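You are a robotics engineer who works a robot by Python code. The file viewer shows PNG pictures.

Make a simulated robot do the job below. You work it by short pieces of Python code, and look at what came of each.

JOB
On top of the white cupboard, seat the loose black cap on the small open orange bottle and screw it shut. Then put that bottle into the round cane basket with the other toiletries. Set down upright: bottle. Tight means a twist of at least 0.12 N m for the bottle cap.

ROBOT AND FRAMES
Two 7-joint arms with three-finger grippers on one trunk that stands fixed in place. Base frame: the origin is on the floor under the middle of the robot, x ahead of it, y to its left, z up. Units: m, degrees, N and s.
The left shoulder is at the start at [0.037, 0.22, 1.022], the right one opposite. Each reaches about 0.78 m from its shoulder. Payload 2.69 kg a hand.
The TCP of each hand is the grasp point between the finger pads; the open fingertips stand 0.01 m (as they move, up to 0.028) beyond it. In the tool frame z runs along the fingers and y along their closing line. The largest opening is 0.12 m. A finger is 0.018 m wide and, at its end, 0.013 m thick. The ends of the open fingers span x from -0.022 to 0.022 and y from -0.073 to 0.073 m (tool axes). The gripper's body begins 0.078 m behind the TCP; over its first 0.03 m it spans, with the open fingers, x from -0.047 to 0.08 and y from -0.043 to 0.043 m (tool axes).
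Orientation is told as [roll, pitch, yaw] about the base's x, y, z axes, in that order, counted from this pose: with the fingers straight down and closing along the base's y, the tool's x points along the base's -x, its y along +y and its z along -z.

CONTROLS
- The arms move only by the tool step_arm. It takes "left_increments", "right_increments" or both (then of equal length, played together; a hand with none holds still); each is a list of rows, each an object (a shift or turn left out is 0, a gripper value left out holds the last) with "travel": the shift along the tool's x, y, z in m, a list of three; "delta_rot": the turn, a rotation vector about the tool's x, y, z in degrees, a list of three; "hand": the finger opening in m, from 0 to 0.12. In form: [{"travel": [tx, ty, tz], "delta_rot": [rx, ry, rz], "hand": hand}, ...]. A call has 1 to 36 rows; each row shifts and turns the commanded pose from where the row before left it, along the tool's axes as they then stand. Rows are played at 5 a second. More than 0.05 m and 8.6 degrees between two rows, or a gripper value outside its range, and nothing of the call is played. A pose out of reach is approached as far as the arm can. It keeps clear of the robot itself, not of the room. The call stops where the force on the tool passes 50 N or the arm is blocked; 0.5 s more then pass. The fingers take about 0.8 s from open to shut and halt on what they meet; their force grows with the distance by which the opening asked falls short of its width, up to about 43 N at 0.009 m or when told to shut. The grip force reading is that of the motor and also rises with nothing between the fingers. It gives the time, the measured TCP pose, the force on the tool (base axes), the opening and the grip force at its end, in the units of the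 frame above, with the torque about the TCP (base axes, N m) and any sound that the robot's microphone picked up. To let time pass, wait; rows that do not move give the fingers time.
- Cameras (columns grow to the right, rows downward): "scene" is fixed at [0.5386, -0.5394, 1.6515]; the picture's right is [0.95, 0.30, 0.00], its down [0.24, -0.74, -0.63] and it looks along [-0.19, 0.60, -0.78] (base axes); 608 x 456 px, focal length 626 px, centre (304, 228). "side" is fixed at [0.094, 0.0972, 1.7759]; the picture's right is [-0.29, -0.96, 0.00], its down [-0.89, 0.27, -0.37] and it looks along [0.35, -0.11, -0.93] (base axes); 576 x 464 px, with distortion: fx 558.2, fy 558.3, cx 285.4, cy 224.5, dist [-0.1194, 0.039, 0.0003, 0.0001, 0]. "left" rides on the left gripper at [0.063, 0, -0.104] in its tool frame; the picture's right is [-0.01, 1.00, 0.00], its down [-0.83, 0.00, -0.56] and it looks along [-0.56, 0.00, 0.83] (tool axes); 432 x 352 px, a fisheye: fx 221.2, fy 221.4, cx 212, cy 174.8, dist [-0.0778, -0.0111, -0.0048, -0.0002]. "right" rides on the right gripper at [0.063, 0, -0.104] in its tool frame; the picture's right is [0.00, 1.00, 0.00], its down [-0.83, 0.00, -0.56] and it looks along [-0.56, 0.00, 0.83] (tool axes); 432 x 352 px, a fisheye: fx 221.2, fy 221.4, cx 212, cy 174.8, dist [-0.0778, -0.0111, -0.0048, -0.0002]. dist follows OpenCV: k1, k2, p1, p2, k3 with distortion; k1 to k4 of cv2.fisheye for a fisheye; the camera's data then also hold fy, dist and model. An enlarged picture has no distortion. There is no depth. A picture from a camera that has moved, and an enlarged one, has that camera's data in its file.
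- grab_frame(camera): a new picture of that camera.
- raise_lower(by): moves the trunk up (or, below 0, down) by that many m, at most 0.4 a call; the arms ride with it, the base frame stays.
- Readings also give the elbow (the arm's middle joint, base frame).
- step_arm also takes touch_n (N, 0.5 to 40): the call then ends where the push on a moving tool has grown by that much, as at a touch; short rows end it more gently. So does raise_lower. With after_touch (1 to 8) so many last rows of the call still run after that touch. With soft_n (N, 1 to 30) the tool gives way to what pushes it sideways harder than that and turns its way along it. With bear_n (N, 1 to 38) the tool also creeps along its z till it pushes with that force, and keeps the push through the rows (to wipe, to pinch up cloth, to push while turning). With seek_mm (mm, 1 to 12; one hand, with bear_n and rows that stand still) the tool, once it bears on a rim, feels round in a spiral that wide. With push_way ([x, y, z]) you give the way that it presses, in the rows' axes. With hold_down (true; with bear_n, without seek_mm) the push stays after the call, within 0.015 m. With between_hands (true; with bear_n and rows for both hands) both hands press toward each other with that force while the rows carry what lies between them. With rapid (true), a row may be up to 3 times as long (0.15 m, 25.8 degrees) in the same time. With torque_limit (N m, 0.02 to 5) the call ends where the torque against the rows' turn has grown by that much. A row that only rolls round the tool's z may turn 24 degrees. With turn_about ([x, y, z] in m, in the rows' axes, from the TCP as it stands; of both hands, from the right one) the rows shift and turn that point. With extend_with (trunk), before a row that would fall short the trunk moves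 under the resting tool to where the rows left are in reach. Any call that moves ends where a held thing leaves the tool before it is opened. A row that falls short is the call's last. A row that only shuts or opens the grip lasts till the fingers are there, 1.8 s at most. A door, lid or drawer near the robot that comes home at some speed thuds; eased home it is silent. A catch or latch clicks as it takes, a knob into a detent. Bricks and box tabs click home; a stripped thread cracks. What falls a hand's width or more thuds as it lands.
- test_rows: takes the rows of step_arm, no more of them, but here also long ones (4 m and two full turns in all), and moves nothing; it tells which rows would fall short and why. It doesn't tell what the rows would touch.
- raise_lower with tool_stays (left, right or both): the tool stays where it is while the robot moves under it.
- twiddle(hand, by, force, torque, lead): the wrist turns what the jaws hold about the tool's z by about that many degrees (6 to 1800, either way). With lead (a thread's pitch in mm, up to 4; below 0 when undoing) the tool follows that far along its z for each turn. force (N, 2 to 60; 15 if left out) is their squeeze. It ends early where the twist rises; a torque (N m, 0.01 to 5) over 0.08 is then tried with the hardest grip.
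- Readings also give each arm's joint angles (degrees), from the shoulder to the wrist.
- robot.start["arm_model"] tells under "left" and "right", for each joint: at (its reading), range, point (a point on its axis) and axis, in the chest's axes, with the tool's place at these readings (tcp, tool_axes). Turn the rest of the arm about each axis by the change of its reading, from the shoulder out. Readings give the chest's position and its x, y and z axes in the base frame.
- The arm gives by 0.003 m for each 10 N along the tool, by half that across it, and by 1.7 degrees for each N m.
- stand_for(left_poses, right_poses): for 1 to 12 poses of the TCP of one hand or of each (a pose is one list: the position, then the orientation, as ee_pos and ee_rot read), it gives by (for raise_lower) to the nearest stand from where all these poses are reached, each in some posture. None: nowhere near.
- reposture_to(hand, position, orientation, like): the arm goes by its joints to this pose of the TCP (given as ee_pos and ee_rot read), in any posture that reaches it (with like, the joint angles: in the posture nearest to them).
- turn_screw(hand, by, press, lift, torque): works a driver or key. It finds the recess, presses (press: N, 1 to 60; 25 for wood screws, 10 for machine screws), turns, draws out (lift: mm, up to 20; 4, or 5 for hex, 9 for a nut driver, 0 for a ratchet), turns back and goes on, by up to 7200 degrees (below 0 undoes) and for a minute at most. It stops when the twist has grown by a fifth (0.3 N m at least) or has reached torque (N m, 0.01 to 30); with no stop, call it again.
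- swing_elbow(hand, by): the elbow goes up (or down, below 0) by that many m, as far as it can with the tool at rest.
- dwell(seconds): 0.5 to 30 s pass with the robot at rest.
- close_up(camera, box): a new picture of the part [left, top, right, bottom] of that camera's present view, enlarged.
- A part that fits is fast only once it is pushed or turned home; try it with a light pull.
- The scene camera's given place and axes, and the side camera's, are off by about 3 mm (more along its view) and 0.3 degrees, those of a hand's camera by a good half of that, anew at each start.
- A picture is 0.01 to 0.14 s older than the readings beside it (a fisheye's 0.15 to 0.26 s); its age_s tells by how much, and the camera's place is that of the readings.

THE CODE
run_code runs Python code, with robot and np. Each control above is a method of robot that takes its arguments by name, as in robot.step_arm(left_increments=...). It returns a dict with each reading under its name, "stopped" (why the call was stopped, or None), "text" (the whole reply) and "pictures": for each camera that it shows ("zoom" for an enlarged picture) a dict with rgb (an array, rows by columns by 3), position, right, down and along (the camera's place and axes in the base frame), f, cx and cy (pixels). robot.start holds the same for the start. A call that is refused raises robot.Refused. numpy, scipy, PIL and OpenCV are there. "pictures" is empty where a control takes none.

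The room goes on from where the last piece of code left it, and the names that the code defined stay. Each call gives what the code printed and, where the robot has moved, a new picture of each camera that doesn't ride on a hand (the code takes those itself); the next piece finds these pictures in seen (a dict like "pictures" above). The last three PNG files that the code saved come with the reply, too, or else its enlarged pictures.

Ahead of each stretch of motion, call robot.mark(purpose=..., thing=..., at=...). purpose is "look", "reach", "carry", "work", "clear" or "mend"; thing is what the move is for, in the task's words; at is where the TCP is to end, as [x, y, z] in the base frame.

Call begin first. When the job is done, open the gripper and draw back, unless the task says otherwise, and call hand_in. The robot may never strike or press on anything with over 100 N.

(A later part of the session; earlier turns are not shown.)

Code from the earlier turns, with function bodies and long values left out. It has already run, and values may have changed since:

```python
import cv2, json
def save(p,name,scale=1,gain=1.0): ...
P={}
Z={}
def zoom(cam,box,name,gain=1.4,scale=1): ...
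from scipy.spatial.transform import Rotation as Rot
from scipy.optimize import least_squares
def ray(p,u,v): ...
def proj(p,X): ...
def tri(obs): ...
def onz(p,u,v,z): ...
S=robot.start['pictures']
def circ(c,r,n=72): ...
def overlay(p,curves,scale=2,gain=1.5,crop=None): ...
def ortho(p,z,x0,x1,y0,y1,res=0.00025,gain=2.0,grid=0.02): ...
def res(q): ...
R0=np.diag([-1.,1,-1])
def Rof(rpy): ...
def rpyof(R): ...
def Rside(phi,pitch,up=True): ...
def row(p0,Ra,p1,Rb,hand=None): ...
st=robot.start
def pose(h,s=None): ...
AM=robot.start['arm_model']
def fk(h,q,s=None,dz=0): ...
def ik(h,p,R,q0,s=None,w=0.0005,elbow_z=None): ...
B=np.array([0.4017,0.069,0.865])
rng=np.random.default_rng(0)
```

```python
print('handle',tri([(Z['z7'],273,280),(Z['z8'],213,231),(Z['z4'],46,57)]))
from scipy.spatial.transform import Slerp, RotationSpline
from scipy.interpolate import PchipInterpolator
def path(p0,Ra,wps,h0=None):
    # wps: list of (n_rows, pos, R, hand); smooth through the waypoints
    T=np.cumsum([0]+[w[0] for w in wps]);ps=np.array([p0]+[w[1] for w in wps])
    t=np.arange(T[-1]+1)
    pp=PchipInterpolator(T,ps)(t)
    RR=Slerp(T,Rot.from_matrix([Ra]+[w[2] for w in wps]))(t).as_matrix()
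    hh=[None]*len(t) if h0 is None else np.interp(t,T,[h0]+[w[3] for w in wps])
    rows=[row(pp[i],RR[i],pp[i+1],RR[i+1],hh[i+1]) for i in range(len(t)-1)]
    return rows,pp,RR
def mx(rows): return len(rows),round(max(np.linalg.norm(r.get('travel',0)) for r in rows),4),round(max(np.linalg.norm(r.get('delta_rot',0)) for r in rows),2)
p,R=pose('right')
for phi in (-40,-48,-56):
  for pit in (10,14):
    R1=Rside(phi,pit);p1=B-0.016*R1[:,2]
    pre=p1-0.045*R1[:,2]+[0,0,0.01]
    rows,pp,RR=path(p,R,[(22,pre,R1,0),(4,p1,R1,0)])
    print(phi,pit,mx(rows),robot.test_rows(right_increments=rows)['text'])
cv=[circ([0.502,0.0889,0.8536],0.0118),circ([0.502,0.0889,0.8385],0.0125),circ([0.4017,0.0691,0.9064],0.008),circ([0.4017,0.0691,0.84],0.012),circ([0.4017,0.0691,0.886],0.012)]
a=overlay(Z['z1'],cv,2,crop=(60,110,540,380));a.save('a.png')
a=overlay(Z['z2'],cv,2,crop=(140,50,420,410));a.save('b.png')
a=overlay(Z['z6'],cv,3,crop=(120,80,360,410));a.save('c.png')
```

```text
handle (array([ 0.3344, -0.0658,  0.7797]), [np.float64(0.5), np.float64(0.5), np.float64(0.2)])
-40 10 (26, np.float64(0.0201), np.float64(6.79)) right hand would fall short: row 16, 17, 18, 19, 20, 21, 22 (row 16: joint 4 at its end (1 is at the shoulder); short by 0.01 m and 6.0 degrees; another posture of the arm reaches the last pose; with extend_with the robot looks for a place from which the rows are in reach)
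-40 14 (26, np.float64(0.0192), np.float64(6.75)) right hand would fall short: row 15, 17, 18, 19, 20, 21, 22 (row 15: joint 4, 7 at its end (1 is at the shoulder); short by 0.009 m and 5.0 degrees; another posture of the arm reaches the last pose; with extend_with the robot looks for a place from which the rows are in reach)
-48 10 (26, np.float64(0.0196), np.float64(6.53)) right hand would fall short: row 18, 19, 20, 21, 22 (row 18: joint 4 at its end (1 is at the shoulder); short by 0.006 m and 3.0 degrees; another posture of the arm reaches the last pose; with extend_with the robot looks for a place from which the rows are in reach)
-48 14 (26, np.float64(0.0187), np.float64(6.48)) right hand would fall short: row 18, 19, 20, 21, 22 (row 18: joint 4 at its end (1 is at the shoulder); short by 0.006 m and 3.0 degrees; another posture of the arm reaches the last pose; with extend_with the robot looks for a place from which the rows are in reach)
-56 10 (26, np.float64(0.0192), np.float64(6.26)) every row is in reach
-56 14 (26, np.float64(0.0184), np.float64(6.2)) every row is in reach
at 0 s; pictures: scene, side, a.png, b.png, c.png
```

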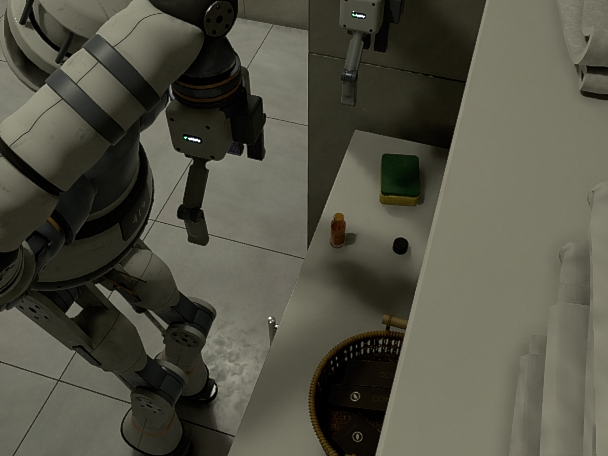

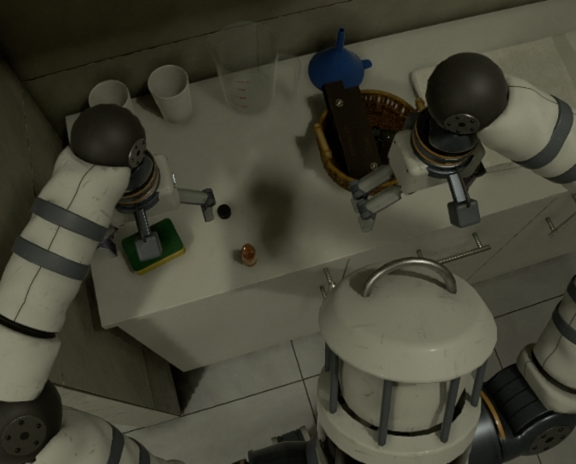

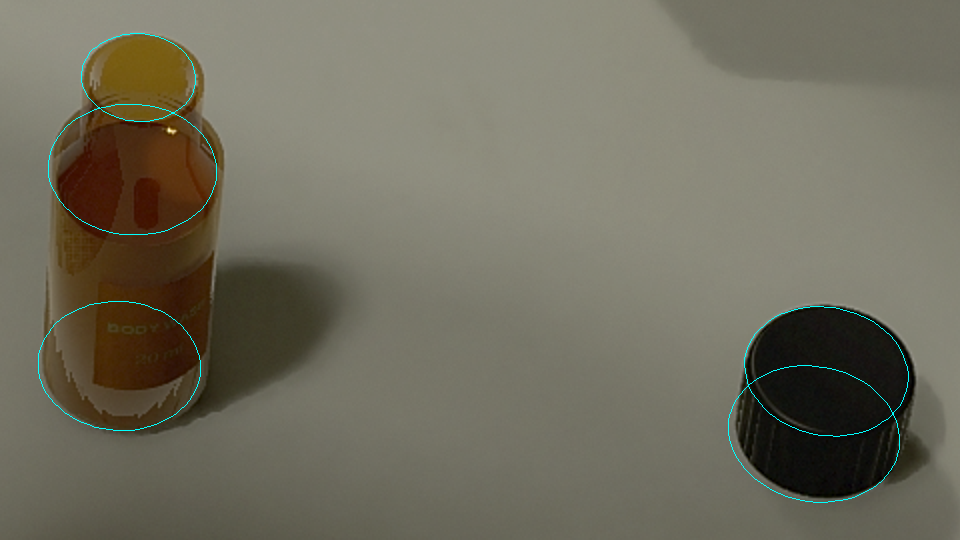

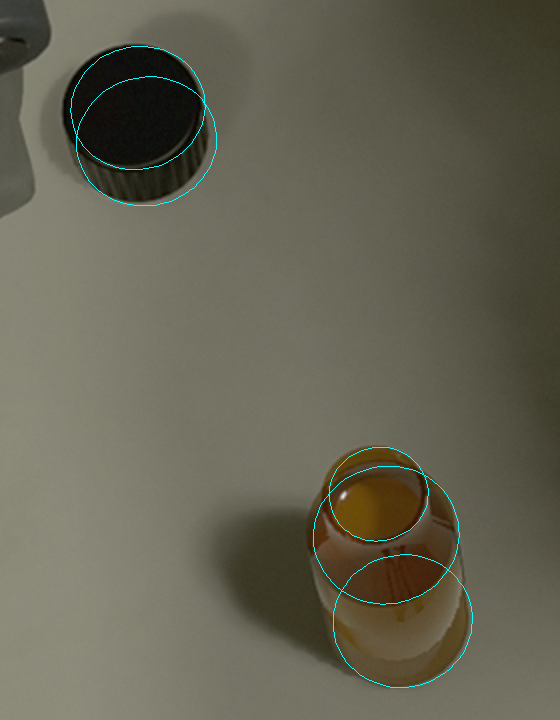

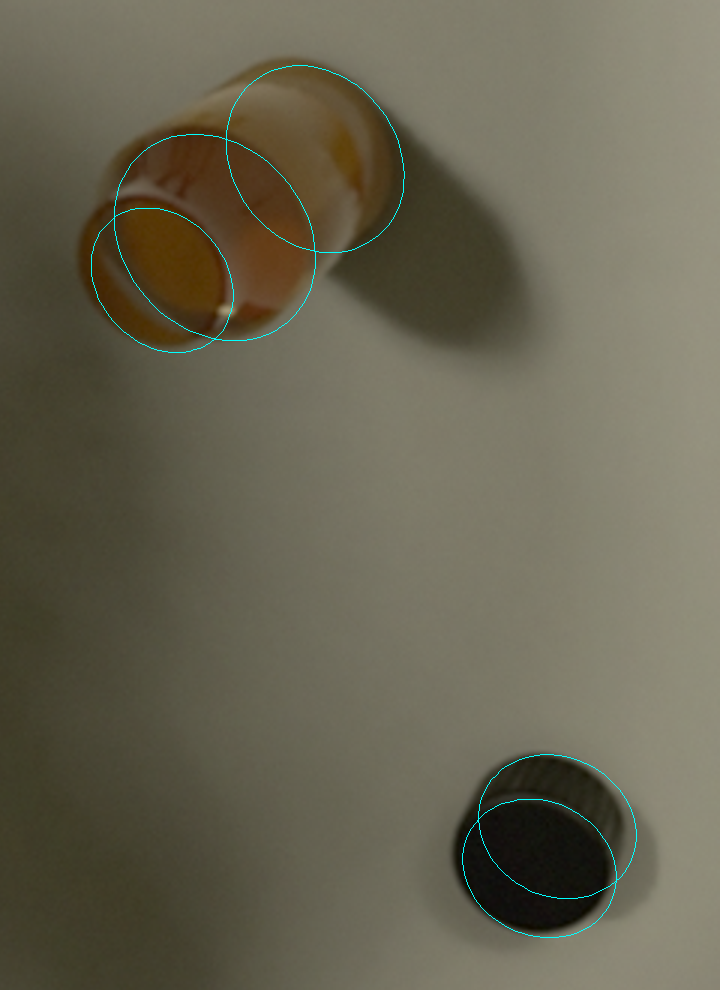

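```python
CAP=np.array([0.502,0.0885,0.8536]); B=np.array([0.4017,0.069,0.8665])
pl,Rl=pose('left');pr,Rr=pose('right')
RLg=Rof([0,0,125])
Rpre=Rside(-55,15); ppre=B-0.06*Rpre[:,2]+[0,0,0.008]
def ease(p0,Ra,p1,Rb,n,h0=None,h1=None,arc=None):
    t=np.linspace(0,1,n+1); s=0.55*t+0.45*(3*t*t-2*t**3)
    pp=p0+np.outer(s,np.array(p1)-p0)
    if arc is not None: pp=pp+np.outer(4*s*(1-s),arc)
    RR=Slerp([0,1],Rot.from_matrix([Ra,Rb]))(np.clip(s,0,1)).as_matrix()
    return [row(pp[i],RR[i],pp[i+1],RR[i+1],None if h1 is None else h0+(h1-h0)*s[i+1]) for i in range(n)],pp,RR
Lr,lp,lR=ease(pl,Rl,[CAP[0],CAP[1],0.91],RLg,21,0.12,0.05,arc=[0.005,-0.005,0.01])
Rr_,rp,rR=ease(pr,Rr,ppre,Rpre,21,0.12,0.06,arc=[0.0,0,0.0])
print(mx(Lr),mx(Rr_))
print(robot.test_rows(left_increments=Lr,right_increments=Rr_)['text'])
q=np.array(st['left_joint angles'])
for a,b in zip(lp,lR): q,e=ik('left',a,b,q)
print(q.round(0),fk('left',q)[2][3])
q,e=ik('left',np.array([0.402,0.069,0.93]),RLg,q);print(q.round(0),fk('left',q)[2][3])
q=np.array(st['right_joint angles'])
box=np.array([[x,y,z] for x in(-.047,.08) for y in (-.043,.043) for z in (-.078,-.16)])
for i,(a,b) in enumerate(zip(rp,rR)):
    q,e=ik('right',a,b,q); pts=fk('right',q)[2]; w=box@b.T+a
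    if i%3==0: print(i,q.round(0),round(e,3),pts[3],pts[5],w[w[:,2].argmin()],np.linalg.norm(a-lp[i]).round(3))
```

```text
(21, np.float64(0.0141), np.float64(7.29)) (21, np.float64(0.0181), np.float64(7.98))
every row is in reach
[156. -10.  14.  68.  -3. -67. 143.] [0.255  0.1649 1.2092]
[170.   2.  32.  97. -20. -60. 163.] [0.2033 0.2139 1.2626]
0 [ 170.   28.   78.   82.  -39. -112.   59.] 0.0 [ 0.1793 -0.3301  1.2527] [ 0.3171 -0.1329  1.3758] [ 0.364  -0.1757  1.2333] 0.327
3 [ 168.   31.   74.   87.  -34. -103.   69.] 0.0 [ 0.1826 -0.3469  1.2417] [ 0.3357 -0.1498  1.3454] [ 0.3649 -0.1786  1.1949] 0.301
6 [167.  37.  68.  96. -29. -87.  81.] 0.0 [ 0.1823 -0.374   1.2238] [ 0.3503 -0.1744  1.2945] [ 0.3594 -0.1776  1.1387] 0.267
9 [165.  44.  61. 109. -26. -64.  93.] 0.0 [ 0.177  -0.4046  1.2005] [ 0.3502 -0.1984  1.2238] [ 0.345  -0.1661  1.0712] 0.232
12 [164.  49.  52. 123. -25. -37. 105.] 0.0 [ 0.1737 -0.4262  1.178 ] [ 0.332  -0.2103  1.1412] [ 0.3245 -0.1401  1.0021] 0.2
15 [159.  49.  43. 135. -25.  -5. 113.] 0.0 [ 0.1892 -0.4255  1.1638] [ 0.3015 -0.2028  1.0598] [ 0.3044 -0.1018  0.9409] 0.175
18 [145.  43.  43. 142. -23.  25. 116.] 0.0 [ 0.2324 -0.4063  1.1346] [ 0.2698 -0.1795  0.9924] [ 0.2901 -0.0598  0.8944] 0.159
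21 [131.  37.  47. 143. -23.  47. 119.] 0.0 [ 0.2721 -0.3788  1.0932] [ 0.2463 -0.1529  0.9471] [ 0.283  -0.0255  0.8648] 0.151
at 0 s; pictures: scene, side
```

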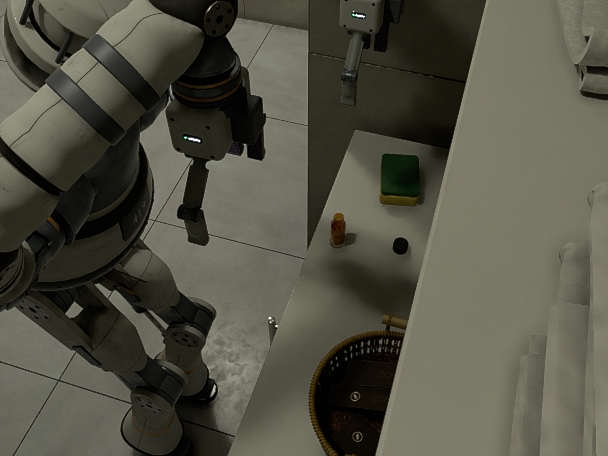

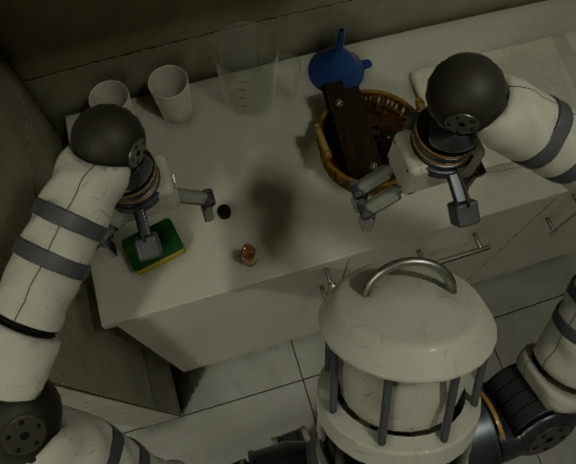

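```python
def show(s):
    print('stopped',s['stopped'],'t',s['clock'],'chest',s.get('chest position'))
    for h in ('left','right'):
        print(h,s[h+'_ee_pos'],s[h+'_ee_rot'],'F',s[h+'_ft_force'],'T',s[h+'_torque'],'open',s[h+'_opening'],'grip',s[h+'_grasp_force'],'\n   q',s[h+'_joint angles'],'elb',s[h+'_elbow'])
    ex=[l for l in s['text'].split('\n') if not l.startswith(('left_','right_','chest','clock','trunk travel'))]
    if ex: print(ex)
RLg=Rof([0,0,120])
Lr,lp,lR=ease(pl,Rl,[CAP[0],CAP[1],0.91],RLg,21,0.12,0.05,arc=[0.005,-0.005,0.01])
robot.mark(purpose='reach',thing='black cap',at=[0.502,0.0885,0.871])
st=robot.step_arm(left_increments=Lr,right_increments=Rr_);show(st)
def hands():
    for c in ['left','right']:
        P[c]=robot.grab_frame(camera=c)['pictures'][c]
        save(P[c],c+'.png',2,1.4)
hands()
```

```text
stopped None t 5.0 chest [0.0182, -0.0001, 1.0276]
left [0.5017, 0.0879, 0.9111] [-0.2, -0.1, 120.1] F [0.3, 0.2, -1.4] T [0.0, -0.01, 0.0] open 0.0504 grip 0.0 
   q [151.3, 2.2, 33.9, 68.4, -28.1, -71.0, 152.4] elb [0.2742, 0.2152, 1.1969]
right [0.3689, 0.0218, 0.8895] [1.0, 75.1, -124.1] F [-0.4, -0.2, -1.3] T [0.0, 0.0, 0.0] open 0.0588 grip 0.0 
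   q [143.0, 25.0, 33.9, 143.2, -30.8, 55.0, 137.6] elb [0.2757, -0.3326, 1.149]
["left joints allow a turn about the tool's z of: [340.0, -50.0]", "right joints allow a turn about the tool's z of: [160.0, -350.0]"]
at 5 s; pictures: scene, side, left.png, right.png
```

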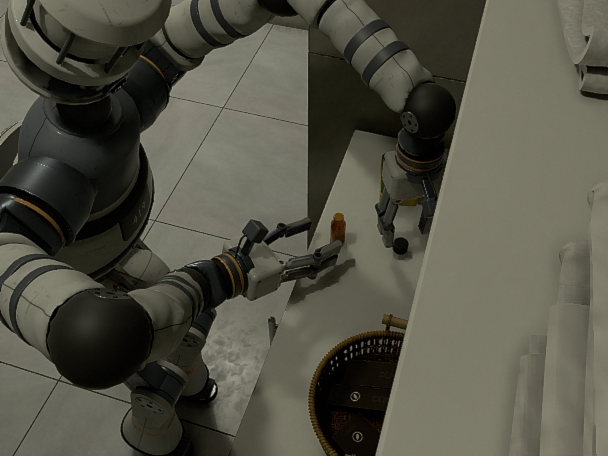

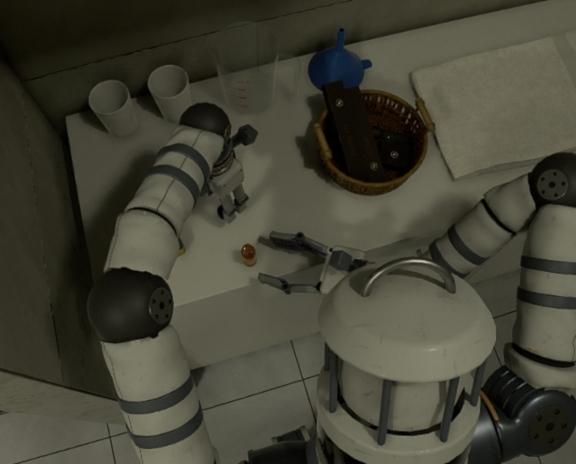

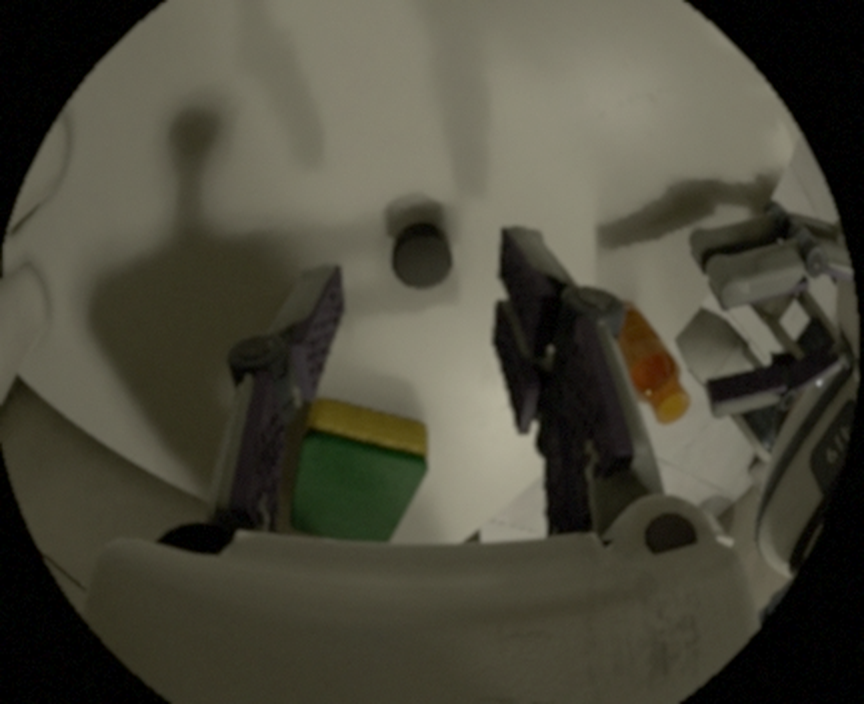

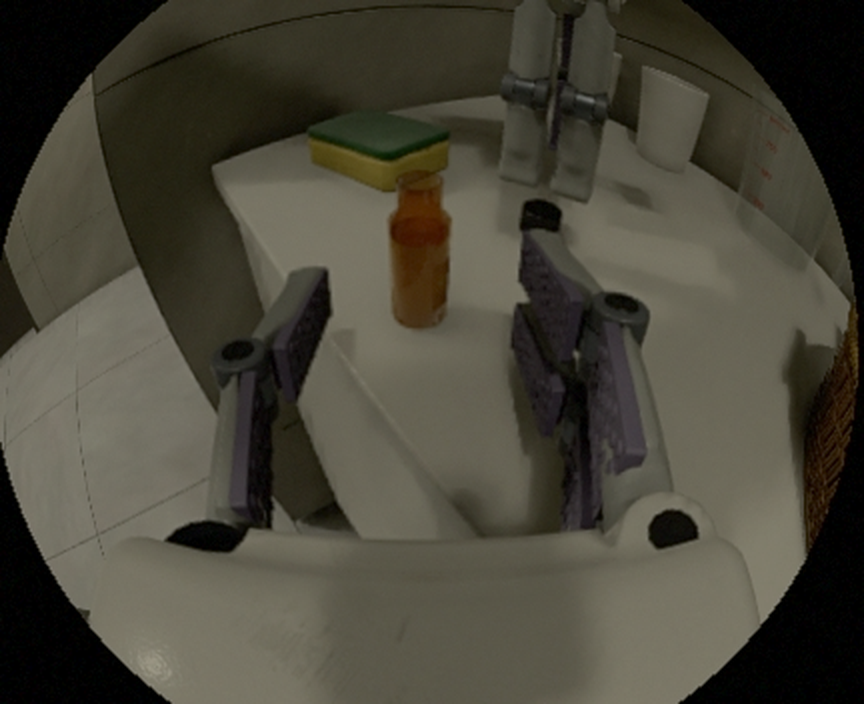

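```python
_z=zoom
def zoom(cam,box,name,gain=1.4,scale=1):
    r=robot.close_up(camera=cam,box=box)
    p=r['pictures']['zoom']; Z[name]=p; save(p,name+'.png',scale,gain); return p
st1=st; P1=dict(P)
zoom('left',[145,85,285,225],'l1',1.6,2)
zoom('right',[150,40,320,210],'r1',1.6,2)
zoom('scene',[365,185,445,265],'s1',1.6,2)
```

```text
at 5 s; pictures: l1.png, r1.png, s1.png
```

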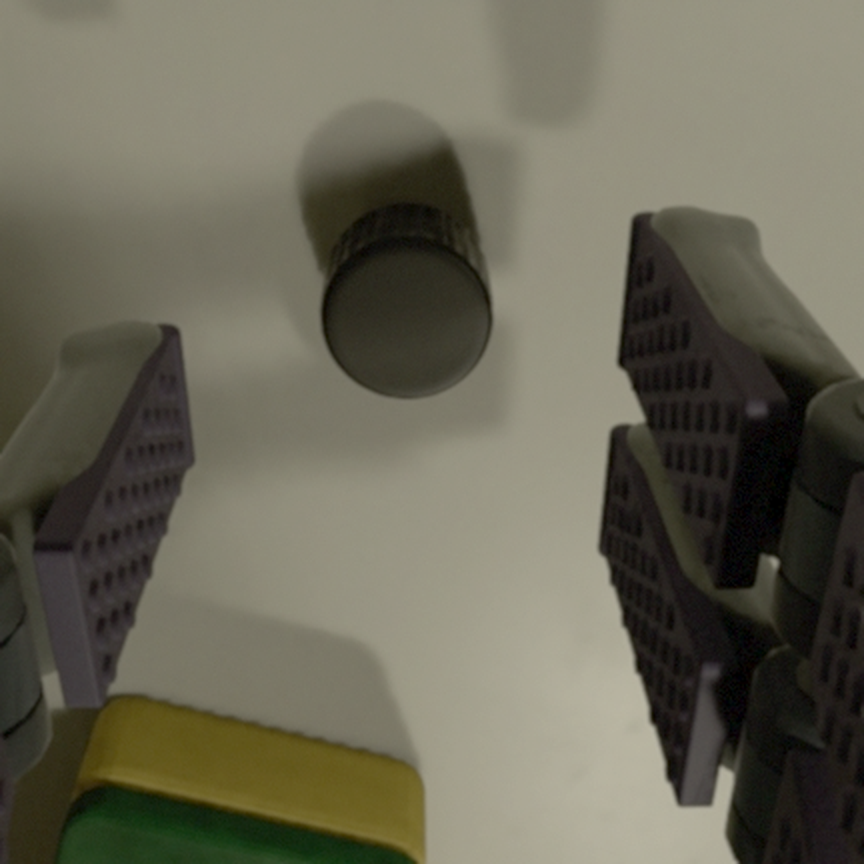

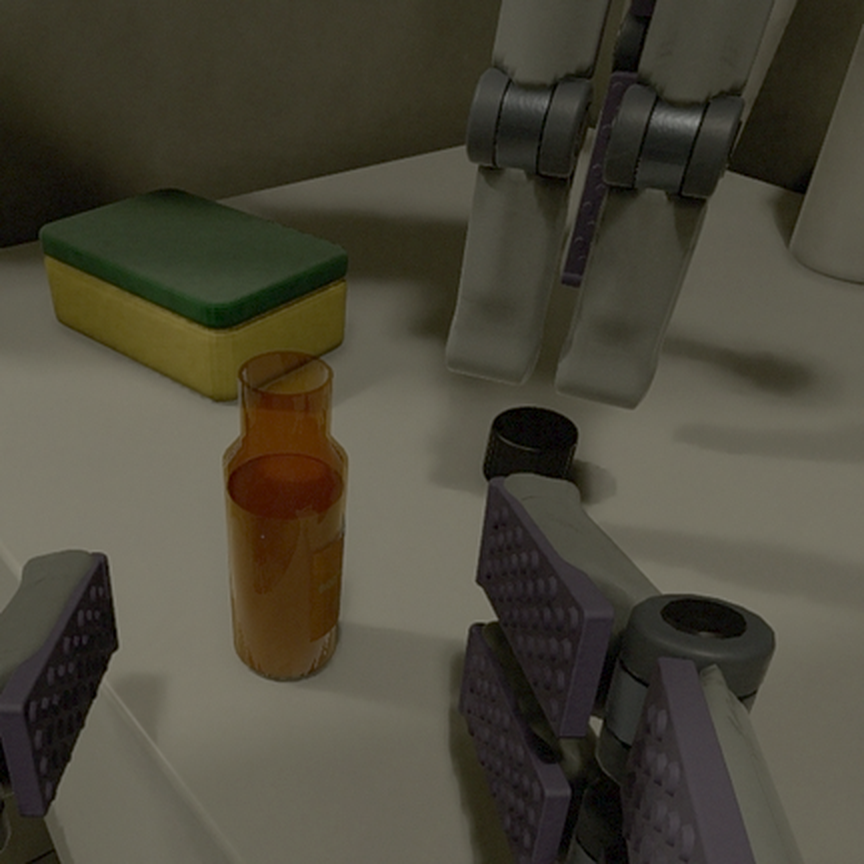

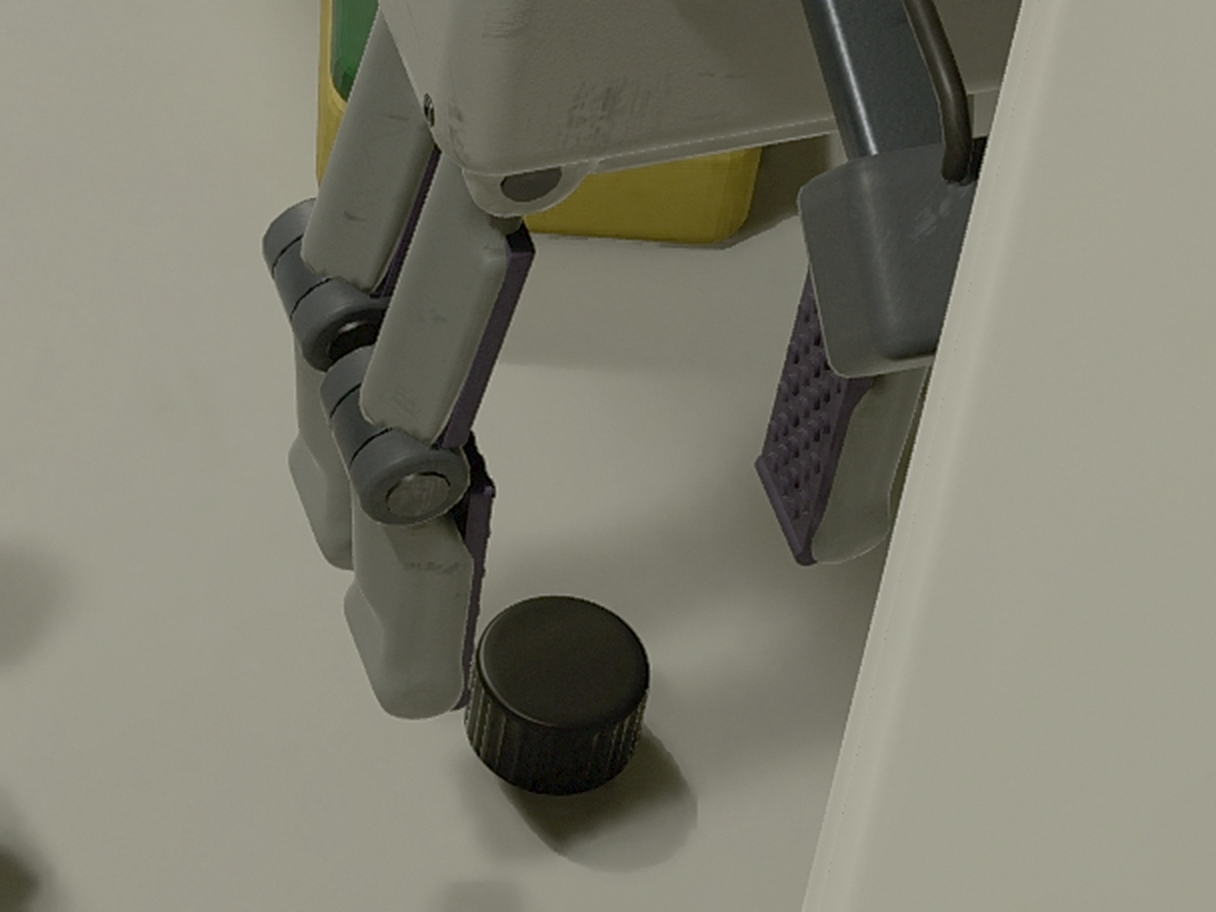

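```python
def o(n,u,v,s=2): return (Z[n],(u+0.5)/s-0.5,(v+0.5)/s-0.5)
pl,Rl=pose('left');pr,Rr=pose('right')
for nm,ob in [('th near',[o('l1',178,328),o('s1',797,560)]),('th far',[o('l1',193,462),o('s1',755,465)]),
   ('cap',[o('l1',407,317),o('r1',534,430),o('s1',563,664)]),('cap hands',[o('l1',407,317),o('r1',534,430),o('z6',595,735)]),('cap ll',[o('l1',407,317),o('z6',595,735)]),
   ('cap lr',[o('l1',407,317),o('r1',534,430)]),
   ('fing outer',[o('l1',753,222),o('r1',637,406),o('s1',392,715)])]:
    X,e=tri(ob);print(nm,X,e,'tool',Rl.T@(X-pl))
X,e=tri([o('r1',286,372),(Z['z1'],132,149),(Z['z2'],326.5,297),(Z['z6'],170.5,170)]);print('mouth',X,e,Rr.T@(X-pr))
X,e=tri([o('r1',286,372),(P['left'],336.5,202.5)]);print('mouth',X,e,Rr.T@(X-pr))
def on_tool_y(ob,h,y):
    p,R=pose(h);oo,d=ray(*ob);oo=R.T@(oo-p);d=R.T@d;return oo+d*(y-oo[1])/d[1]
def on_tool_z(ob,h,z):
    p,R=pose(h);oo,d=ray(*ob);oo=R.T@(oo-p);d=R.T@d;return oo+d*(z-oo[2])/d[2]
for uv in [(178,328),(193,462),(633,215),(618,362),(613,428),(600,550)]: print('L',on_tool_z(o('l1',*uv),'left',0.027))
for uv in [(106,555),(118,645),(489,482),(476,582),(470,627),(459,710)]: print('R',on_tool_z(o('r1',*uv),'right',0.027))
zoom('side',[320,80,440,200],'b1',2.0,2)
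```

```text
th near [0.5299 0.0925 0.8839] [np.float64(1.0), np.float64(1.0)] tool [ 0.0102 -0.0266  0.0272]
th far [0.5212 0.1068 0.885 ] [np.float64(1.0), np.float64(1.0)] tool [-0.0065 -0.0263  0.0262]
cap [0.5014 0.0904 0.8522] [np.float64(1.1), np.float64(1.0), np.float64(1.3)] tool [-0.0023 -0.0008  0.0589]
cap hands [0.5002 0.0891 0.8539] [np.float64(0.6), np.float64(1.4), np.float64(1.1)] tool [-0.0017  0.0009  0.0573]
cap ll [0.5007 0.0885 0.8545] [np.float64(0.4), np.float64(0.4)] tool [-0.0009  0.0007  0.0566]
cap lr [0.5004 0.0902 0.8528] [np.float64(0.7), np.float64(0.7)] tool [-0.0025  0.0002  0.0583]
fing outer [0.4817 0.05   0.8843] [np.float64(1.8), np.float64(0.9), np.float64(2.3)] tool [0.0228 0.0363 0.0266]
mouth [0.4013 0.0694 0.9064] [np.float64(1.2), np.float64(1.3), np.float64(0.8), np.float64(1.3)] [ 0.0312 -0.0008  0.0513]
mouth [0.4008 0.0697 0.9056] [np.float64(0.9), np.float64(0.9)] [ 0.0304 -0.0013  0.0515]
L [ 0.0098 -0.0257  0.027 ]
L [-0.0077 -0.0258  0.027 ]
L [0.0227 0.0251 0.027 ]
L [0.0054 0.0251 0.027 ]
L [-0.0032  0.0253  0.027 ]
L [-0.0207  0.0252  0.027 ]
R [ 0.0068 -0.0319  0.027 ]
R [-0.0104 -0.0319  0.027 ]
R [0.0196 0.0307 0.027 ]
R [0.0022 0.0308 0.027 ]
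R [-0.0065  0.0309  0.027 ]
R [-0.0241  0.0309  0.027 ]
at 5 s; pictures: b1.png
```

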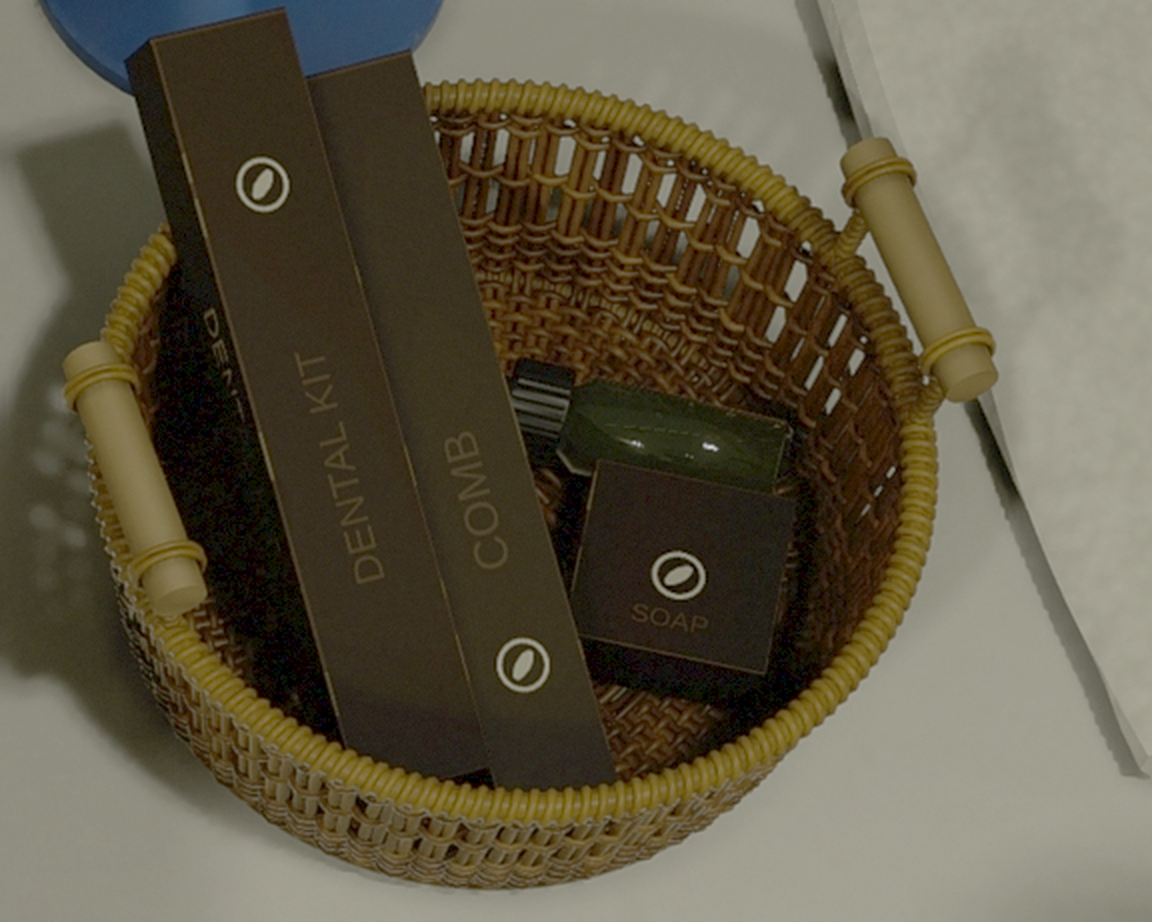

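```python
B=np.array([0.4011,0.0693,0.8665]); RH=Rside(-42,9); pH=B-0.015*RH[:,2]
pC=np.array([0.5001,0.0896,0.8707])
Lr,_,_=ease(pl,Rl,pC,RLg,8,0.05,0.038)
Rr_,_,_=ease(pr,Rr,pH,RH,8,0.06,0.042,arc=[0,0,0.002])
t=robot.test_rows(left_increments=Lr,right_increments=Rr_)['text'];print(t)
if t.startswith('every'):
    robot.mark(purpose='reach',thing='black cap and orange bottle',at=pC.tolist())
    st=robot.step_arm(left_increments=Lr,right_increments=Rr_,touch_n=7);show(st)
    zoom('left',[145,105,285,245],'l2',1.6,2)
    zoom('right',[130,70,300,240],'r2',1.6,2)
    zoom('scene',[270,180,430,300],'s2',1.6,2)
```

```text
every row is in reach
stopped None t 7.6 chest [0.0182, 0.0005, 1.0291]
left [0.5003, 0.0879, 0.8697] [0.3, 0.2, 120.1] F [0.2, 0.2, -0.4] T [-0.02, 0.01, -0.01] open 0.0384 grip 0.0 
   q [147.4, 3.1, 33.7, 71.8, -30.7, -65.2, 154.0] elb [0.2869, 0.2215, 1.1792]
right [0.3889, 0.0586, 0.869] [-1.3, 80.7, -138.8] F [-0.5, -0.1, -0.4] T [0.01, -0.02, -0.02] open 0.0407 grip 0.0 
   q [128.4, 11.4, 42.5, 136.5, -18.5, 78.6, 132.1] elb [0.3145, -0.2591, 1.0937]
["left joints allow a turn about the tool's z of: [340.0, -50.0]", "right joints allow a turn about the tool's z of: [180.0, -90.0]"]
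at 8 s; pictures: scene, side, l2.png, r2.png, s2.png
```

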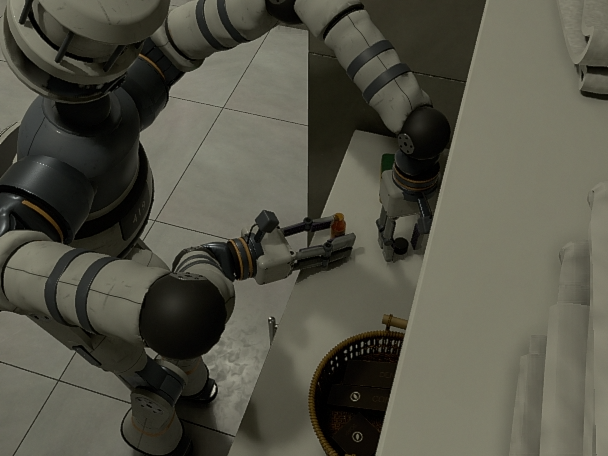

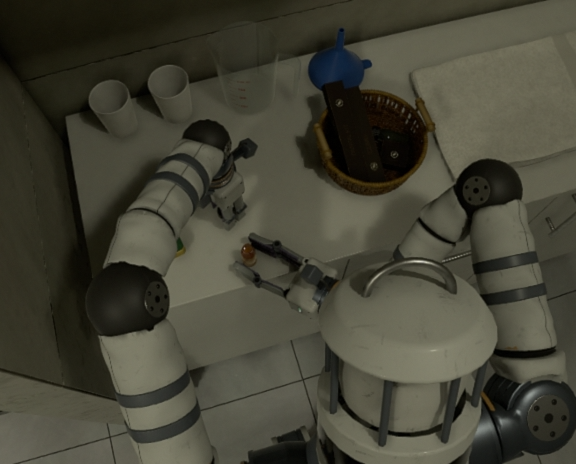

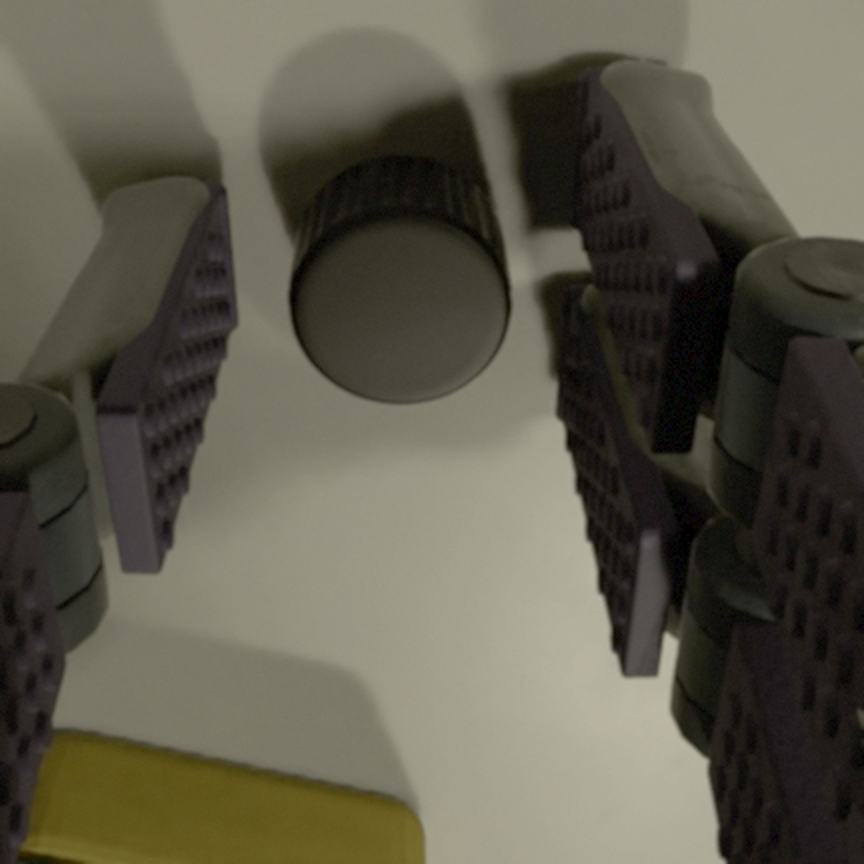

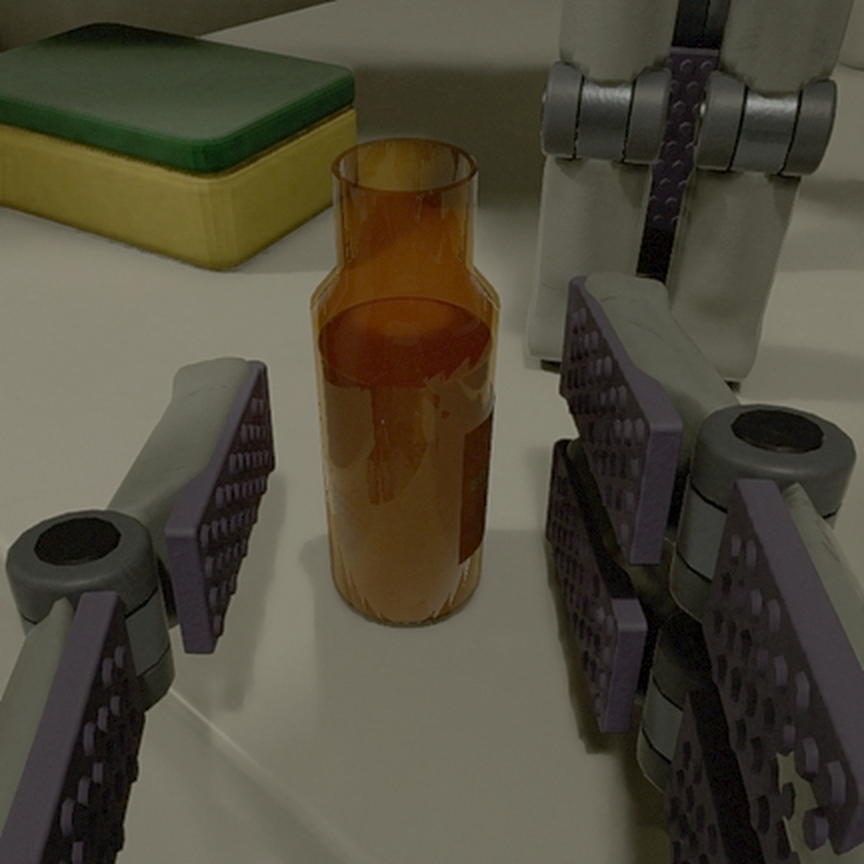

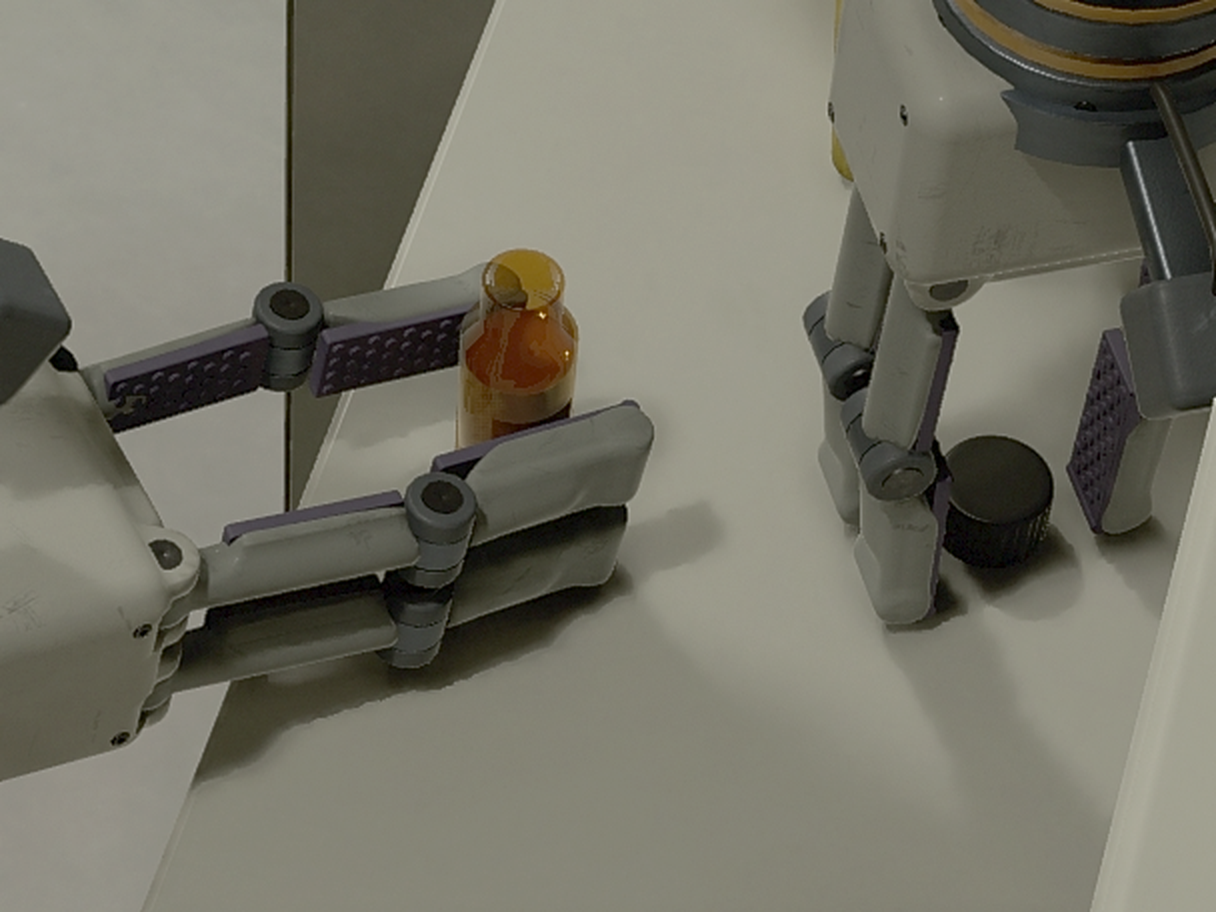

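```python
pl,Rl=pose('left');pr,Rr=pose('right')
X,e=tri([o('l2',401,304),o('l1',407,317),o('z6',595,735)]);print(X,e,Rl.T@(X-pl))
for z in (0.8525,0.8535,0.8545):
    X=onz(*o('l2',401,304),z);print(X,Rl.T@(X-pl), np.linalg.norm(onz(*o('l2',290,298),z)-onz(*o('l2',511,298),z)),Rl.T@(onz(*o('l2',401,404),z)-pl))
for z in (0.838,0.839,0.840): print(Rl.T@(onz(*o('l2',399,156),z)-pl))
for uv in [(225,187),(238,325),(584,72),(572,220),(567,285),(556,410)]: print('L',on_tool_z(o('l2',*uv),'left',0.0275))
X,e=tri([o('r2',405,165),o('r1',286,372),o('s2',523,280),(Z['z2'],326.5,297),(Z['z6'],170.5,170)]);print('mouth',X,e,Rr.T@(X-pr))
print(Rr)
```

```text
[0.5009 0.0889 0.8549] [np.float64(0.9), np.float64(0.3), np.float64(0.9)] [-0.0006 -0.0011  0.0148]
[0.5007 0.0909 0.8525] [-0.0025 -0.0019  0.0172] 0.024351190866277853 [-0.0156 -0.0021  0.0171]
[0.5009 0.0904 0.8535] [-0.0019 -0.0019  0.0162] 0.02415191761859958 [-0.0149 -0.002   0.0161]
[0.5012 0.09   0.8545] [-0.0014 -0.0019  0.0152] 0.023952644370921365 [-0.0143 -0.002   0.0151]
[ 0.009  -0.0022  0.0317]
[ 0.0094 -0.0022  0.0307]
[ 0.0098 -0.0021  0.0297]
L [ 0.007  -0.0218  0.0275]
L [-0.0108 -0.0219  0.0275]
L [0.02   0.0178 0.0275]
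L [0.0028 0.0177 0.0275]
L [-0.0055  0.0177  0.0275]
L [-0.0232  0.0174  0.0275]
mouth [0.4011 0.0694 0.9066] [np.float64(0.5), np.float64(1.0), np.float64(1.3), np.float64(0.8), np.float64(1.3)] [0.0397 0.0001 0.0101]
[[ 0.1216  0.6754  0.7274]
 [ 0.1064 -0.7375  0.6669]
 [ 0.9869 -0.0037 -0.1616]]
at 8 s; pictures: none, as the robot has not moved
```

```python
st2=st
robot.mark(purpose='reach',thing='black cap and orange bottle',at=pl.tolist())
st=robot.step_arm(left_increments=[{'hand':0.028},{'hand':0.017}],right_increments=[{'hand':0.029},{'hand':0.017}]);show(st)
zoom('left',[145,105,285,245],'l3',1.6,2)
zoom('right',[130,70,300,240],'r3',1.6,2)
def camR(p): return np.stack([p['right'],p['down'],p['along']],1)
for h,L in (('left',[(robot.start,'z6'),(st1,'l1'),(st2,'l2'),(st,'l3')]),('right',[(robot.start,'z5'),(st1,'r1'),(st2,'r2'),(st,'r3')])):
    for s,n in L:
        p,R=pose(h,s);print(h,R.T@(Z[n]['position']-p),R.T@Z[n]['along'],R.T@Z[n]['right'])
```

```text
stopped None t 9.3 chest [0.018, -0.0003, 1.0288]
left [0.5004, 0.0878, 0.8702] [0.3, 0.2, 120.1] F [-0.6, -0.2, 0.6] T [-0.02, 0.01, -0.02] open 0.0241 grip 25.3 
   q [147.8, 3.2, 33.7, 71.9, -30.6, -65.3, 154.0] elb [0.281, 0.2175, 1.1818]
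right [0.389, 0.0586, 0.8691] [-1.3, 80.8, -139.1] F [0.1, 0.7, 0.5] T [-0.04, 0.0, 0.0] open 0.0234 grip 24.1 
   q [129.5, 10.5, 41.9, 136.7, -18.2, 79.1, 133.3] elb [0.3164, -0.2556, 1.098]
["left joints allow a turn about the tool's z of: [340.0, -50.0]", "right joints allow a turn about the tool's z of: [180.0, -90.0]"]
left [ 0.0627 -0.0009 -0.1044] [-0.5577 -0.0025  0.8301] [-0.0051  1.     -0.0004]
left [ 0.0643  0.0014 -0.103 ] [-0.5561 -0.0031  0.8311] [-0.0028  1.0001  0.0019]
left [ 0.0626 -0.0001 -0.1048] [-0.5576 -0.0048  0.8301] [-0.0055  1.      0.002 ]
left [ 0.0625  0.     -0.1048] [-0.5571 -0.0054  0.8304] [-0.0056  1.0001  0.0028]
right [ 0.0623 -0.0007 -0.105 ] [-0.5555  0.0026  0.8315] [0.0068 1.     0.0013]
right [ 0.0629 -0.0006 -0.1041] [-0.5569  0.0017  0.8305] [0.0046 0.9999 0.0011]
right [ 0.0637  0.0003 -0.104 ] [-0.5568  0.0047  0.8307] [ 0.004   1.     -0.0028]
right [ 0.0639  0.0008 -0.104 ] [-0.5576  0.001   0.8301] [0.0046 1.     0.002 ]
at 9 s; pictures: scene, side, l3.png, r3.png
```

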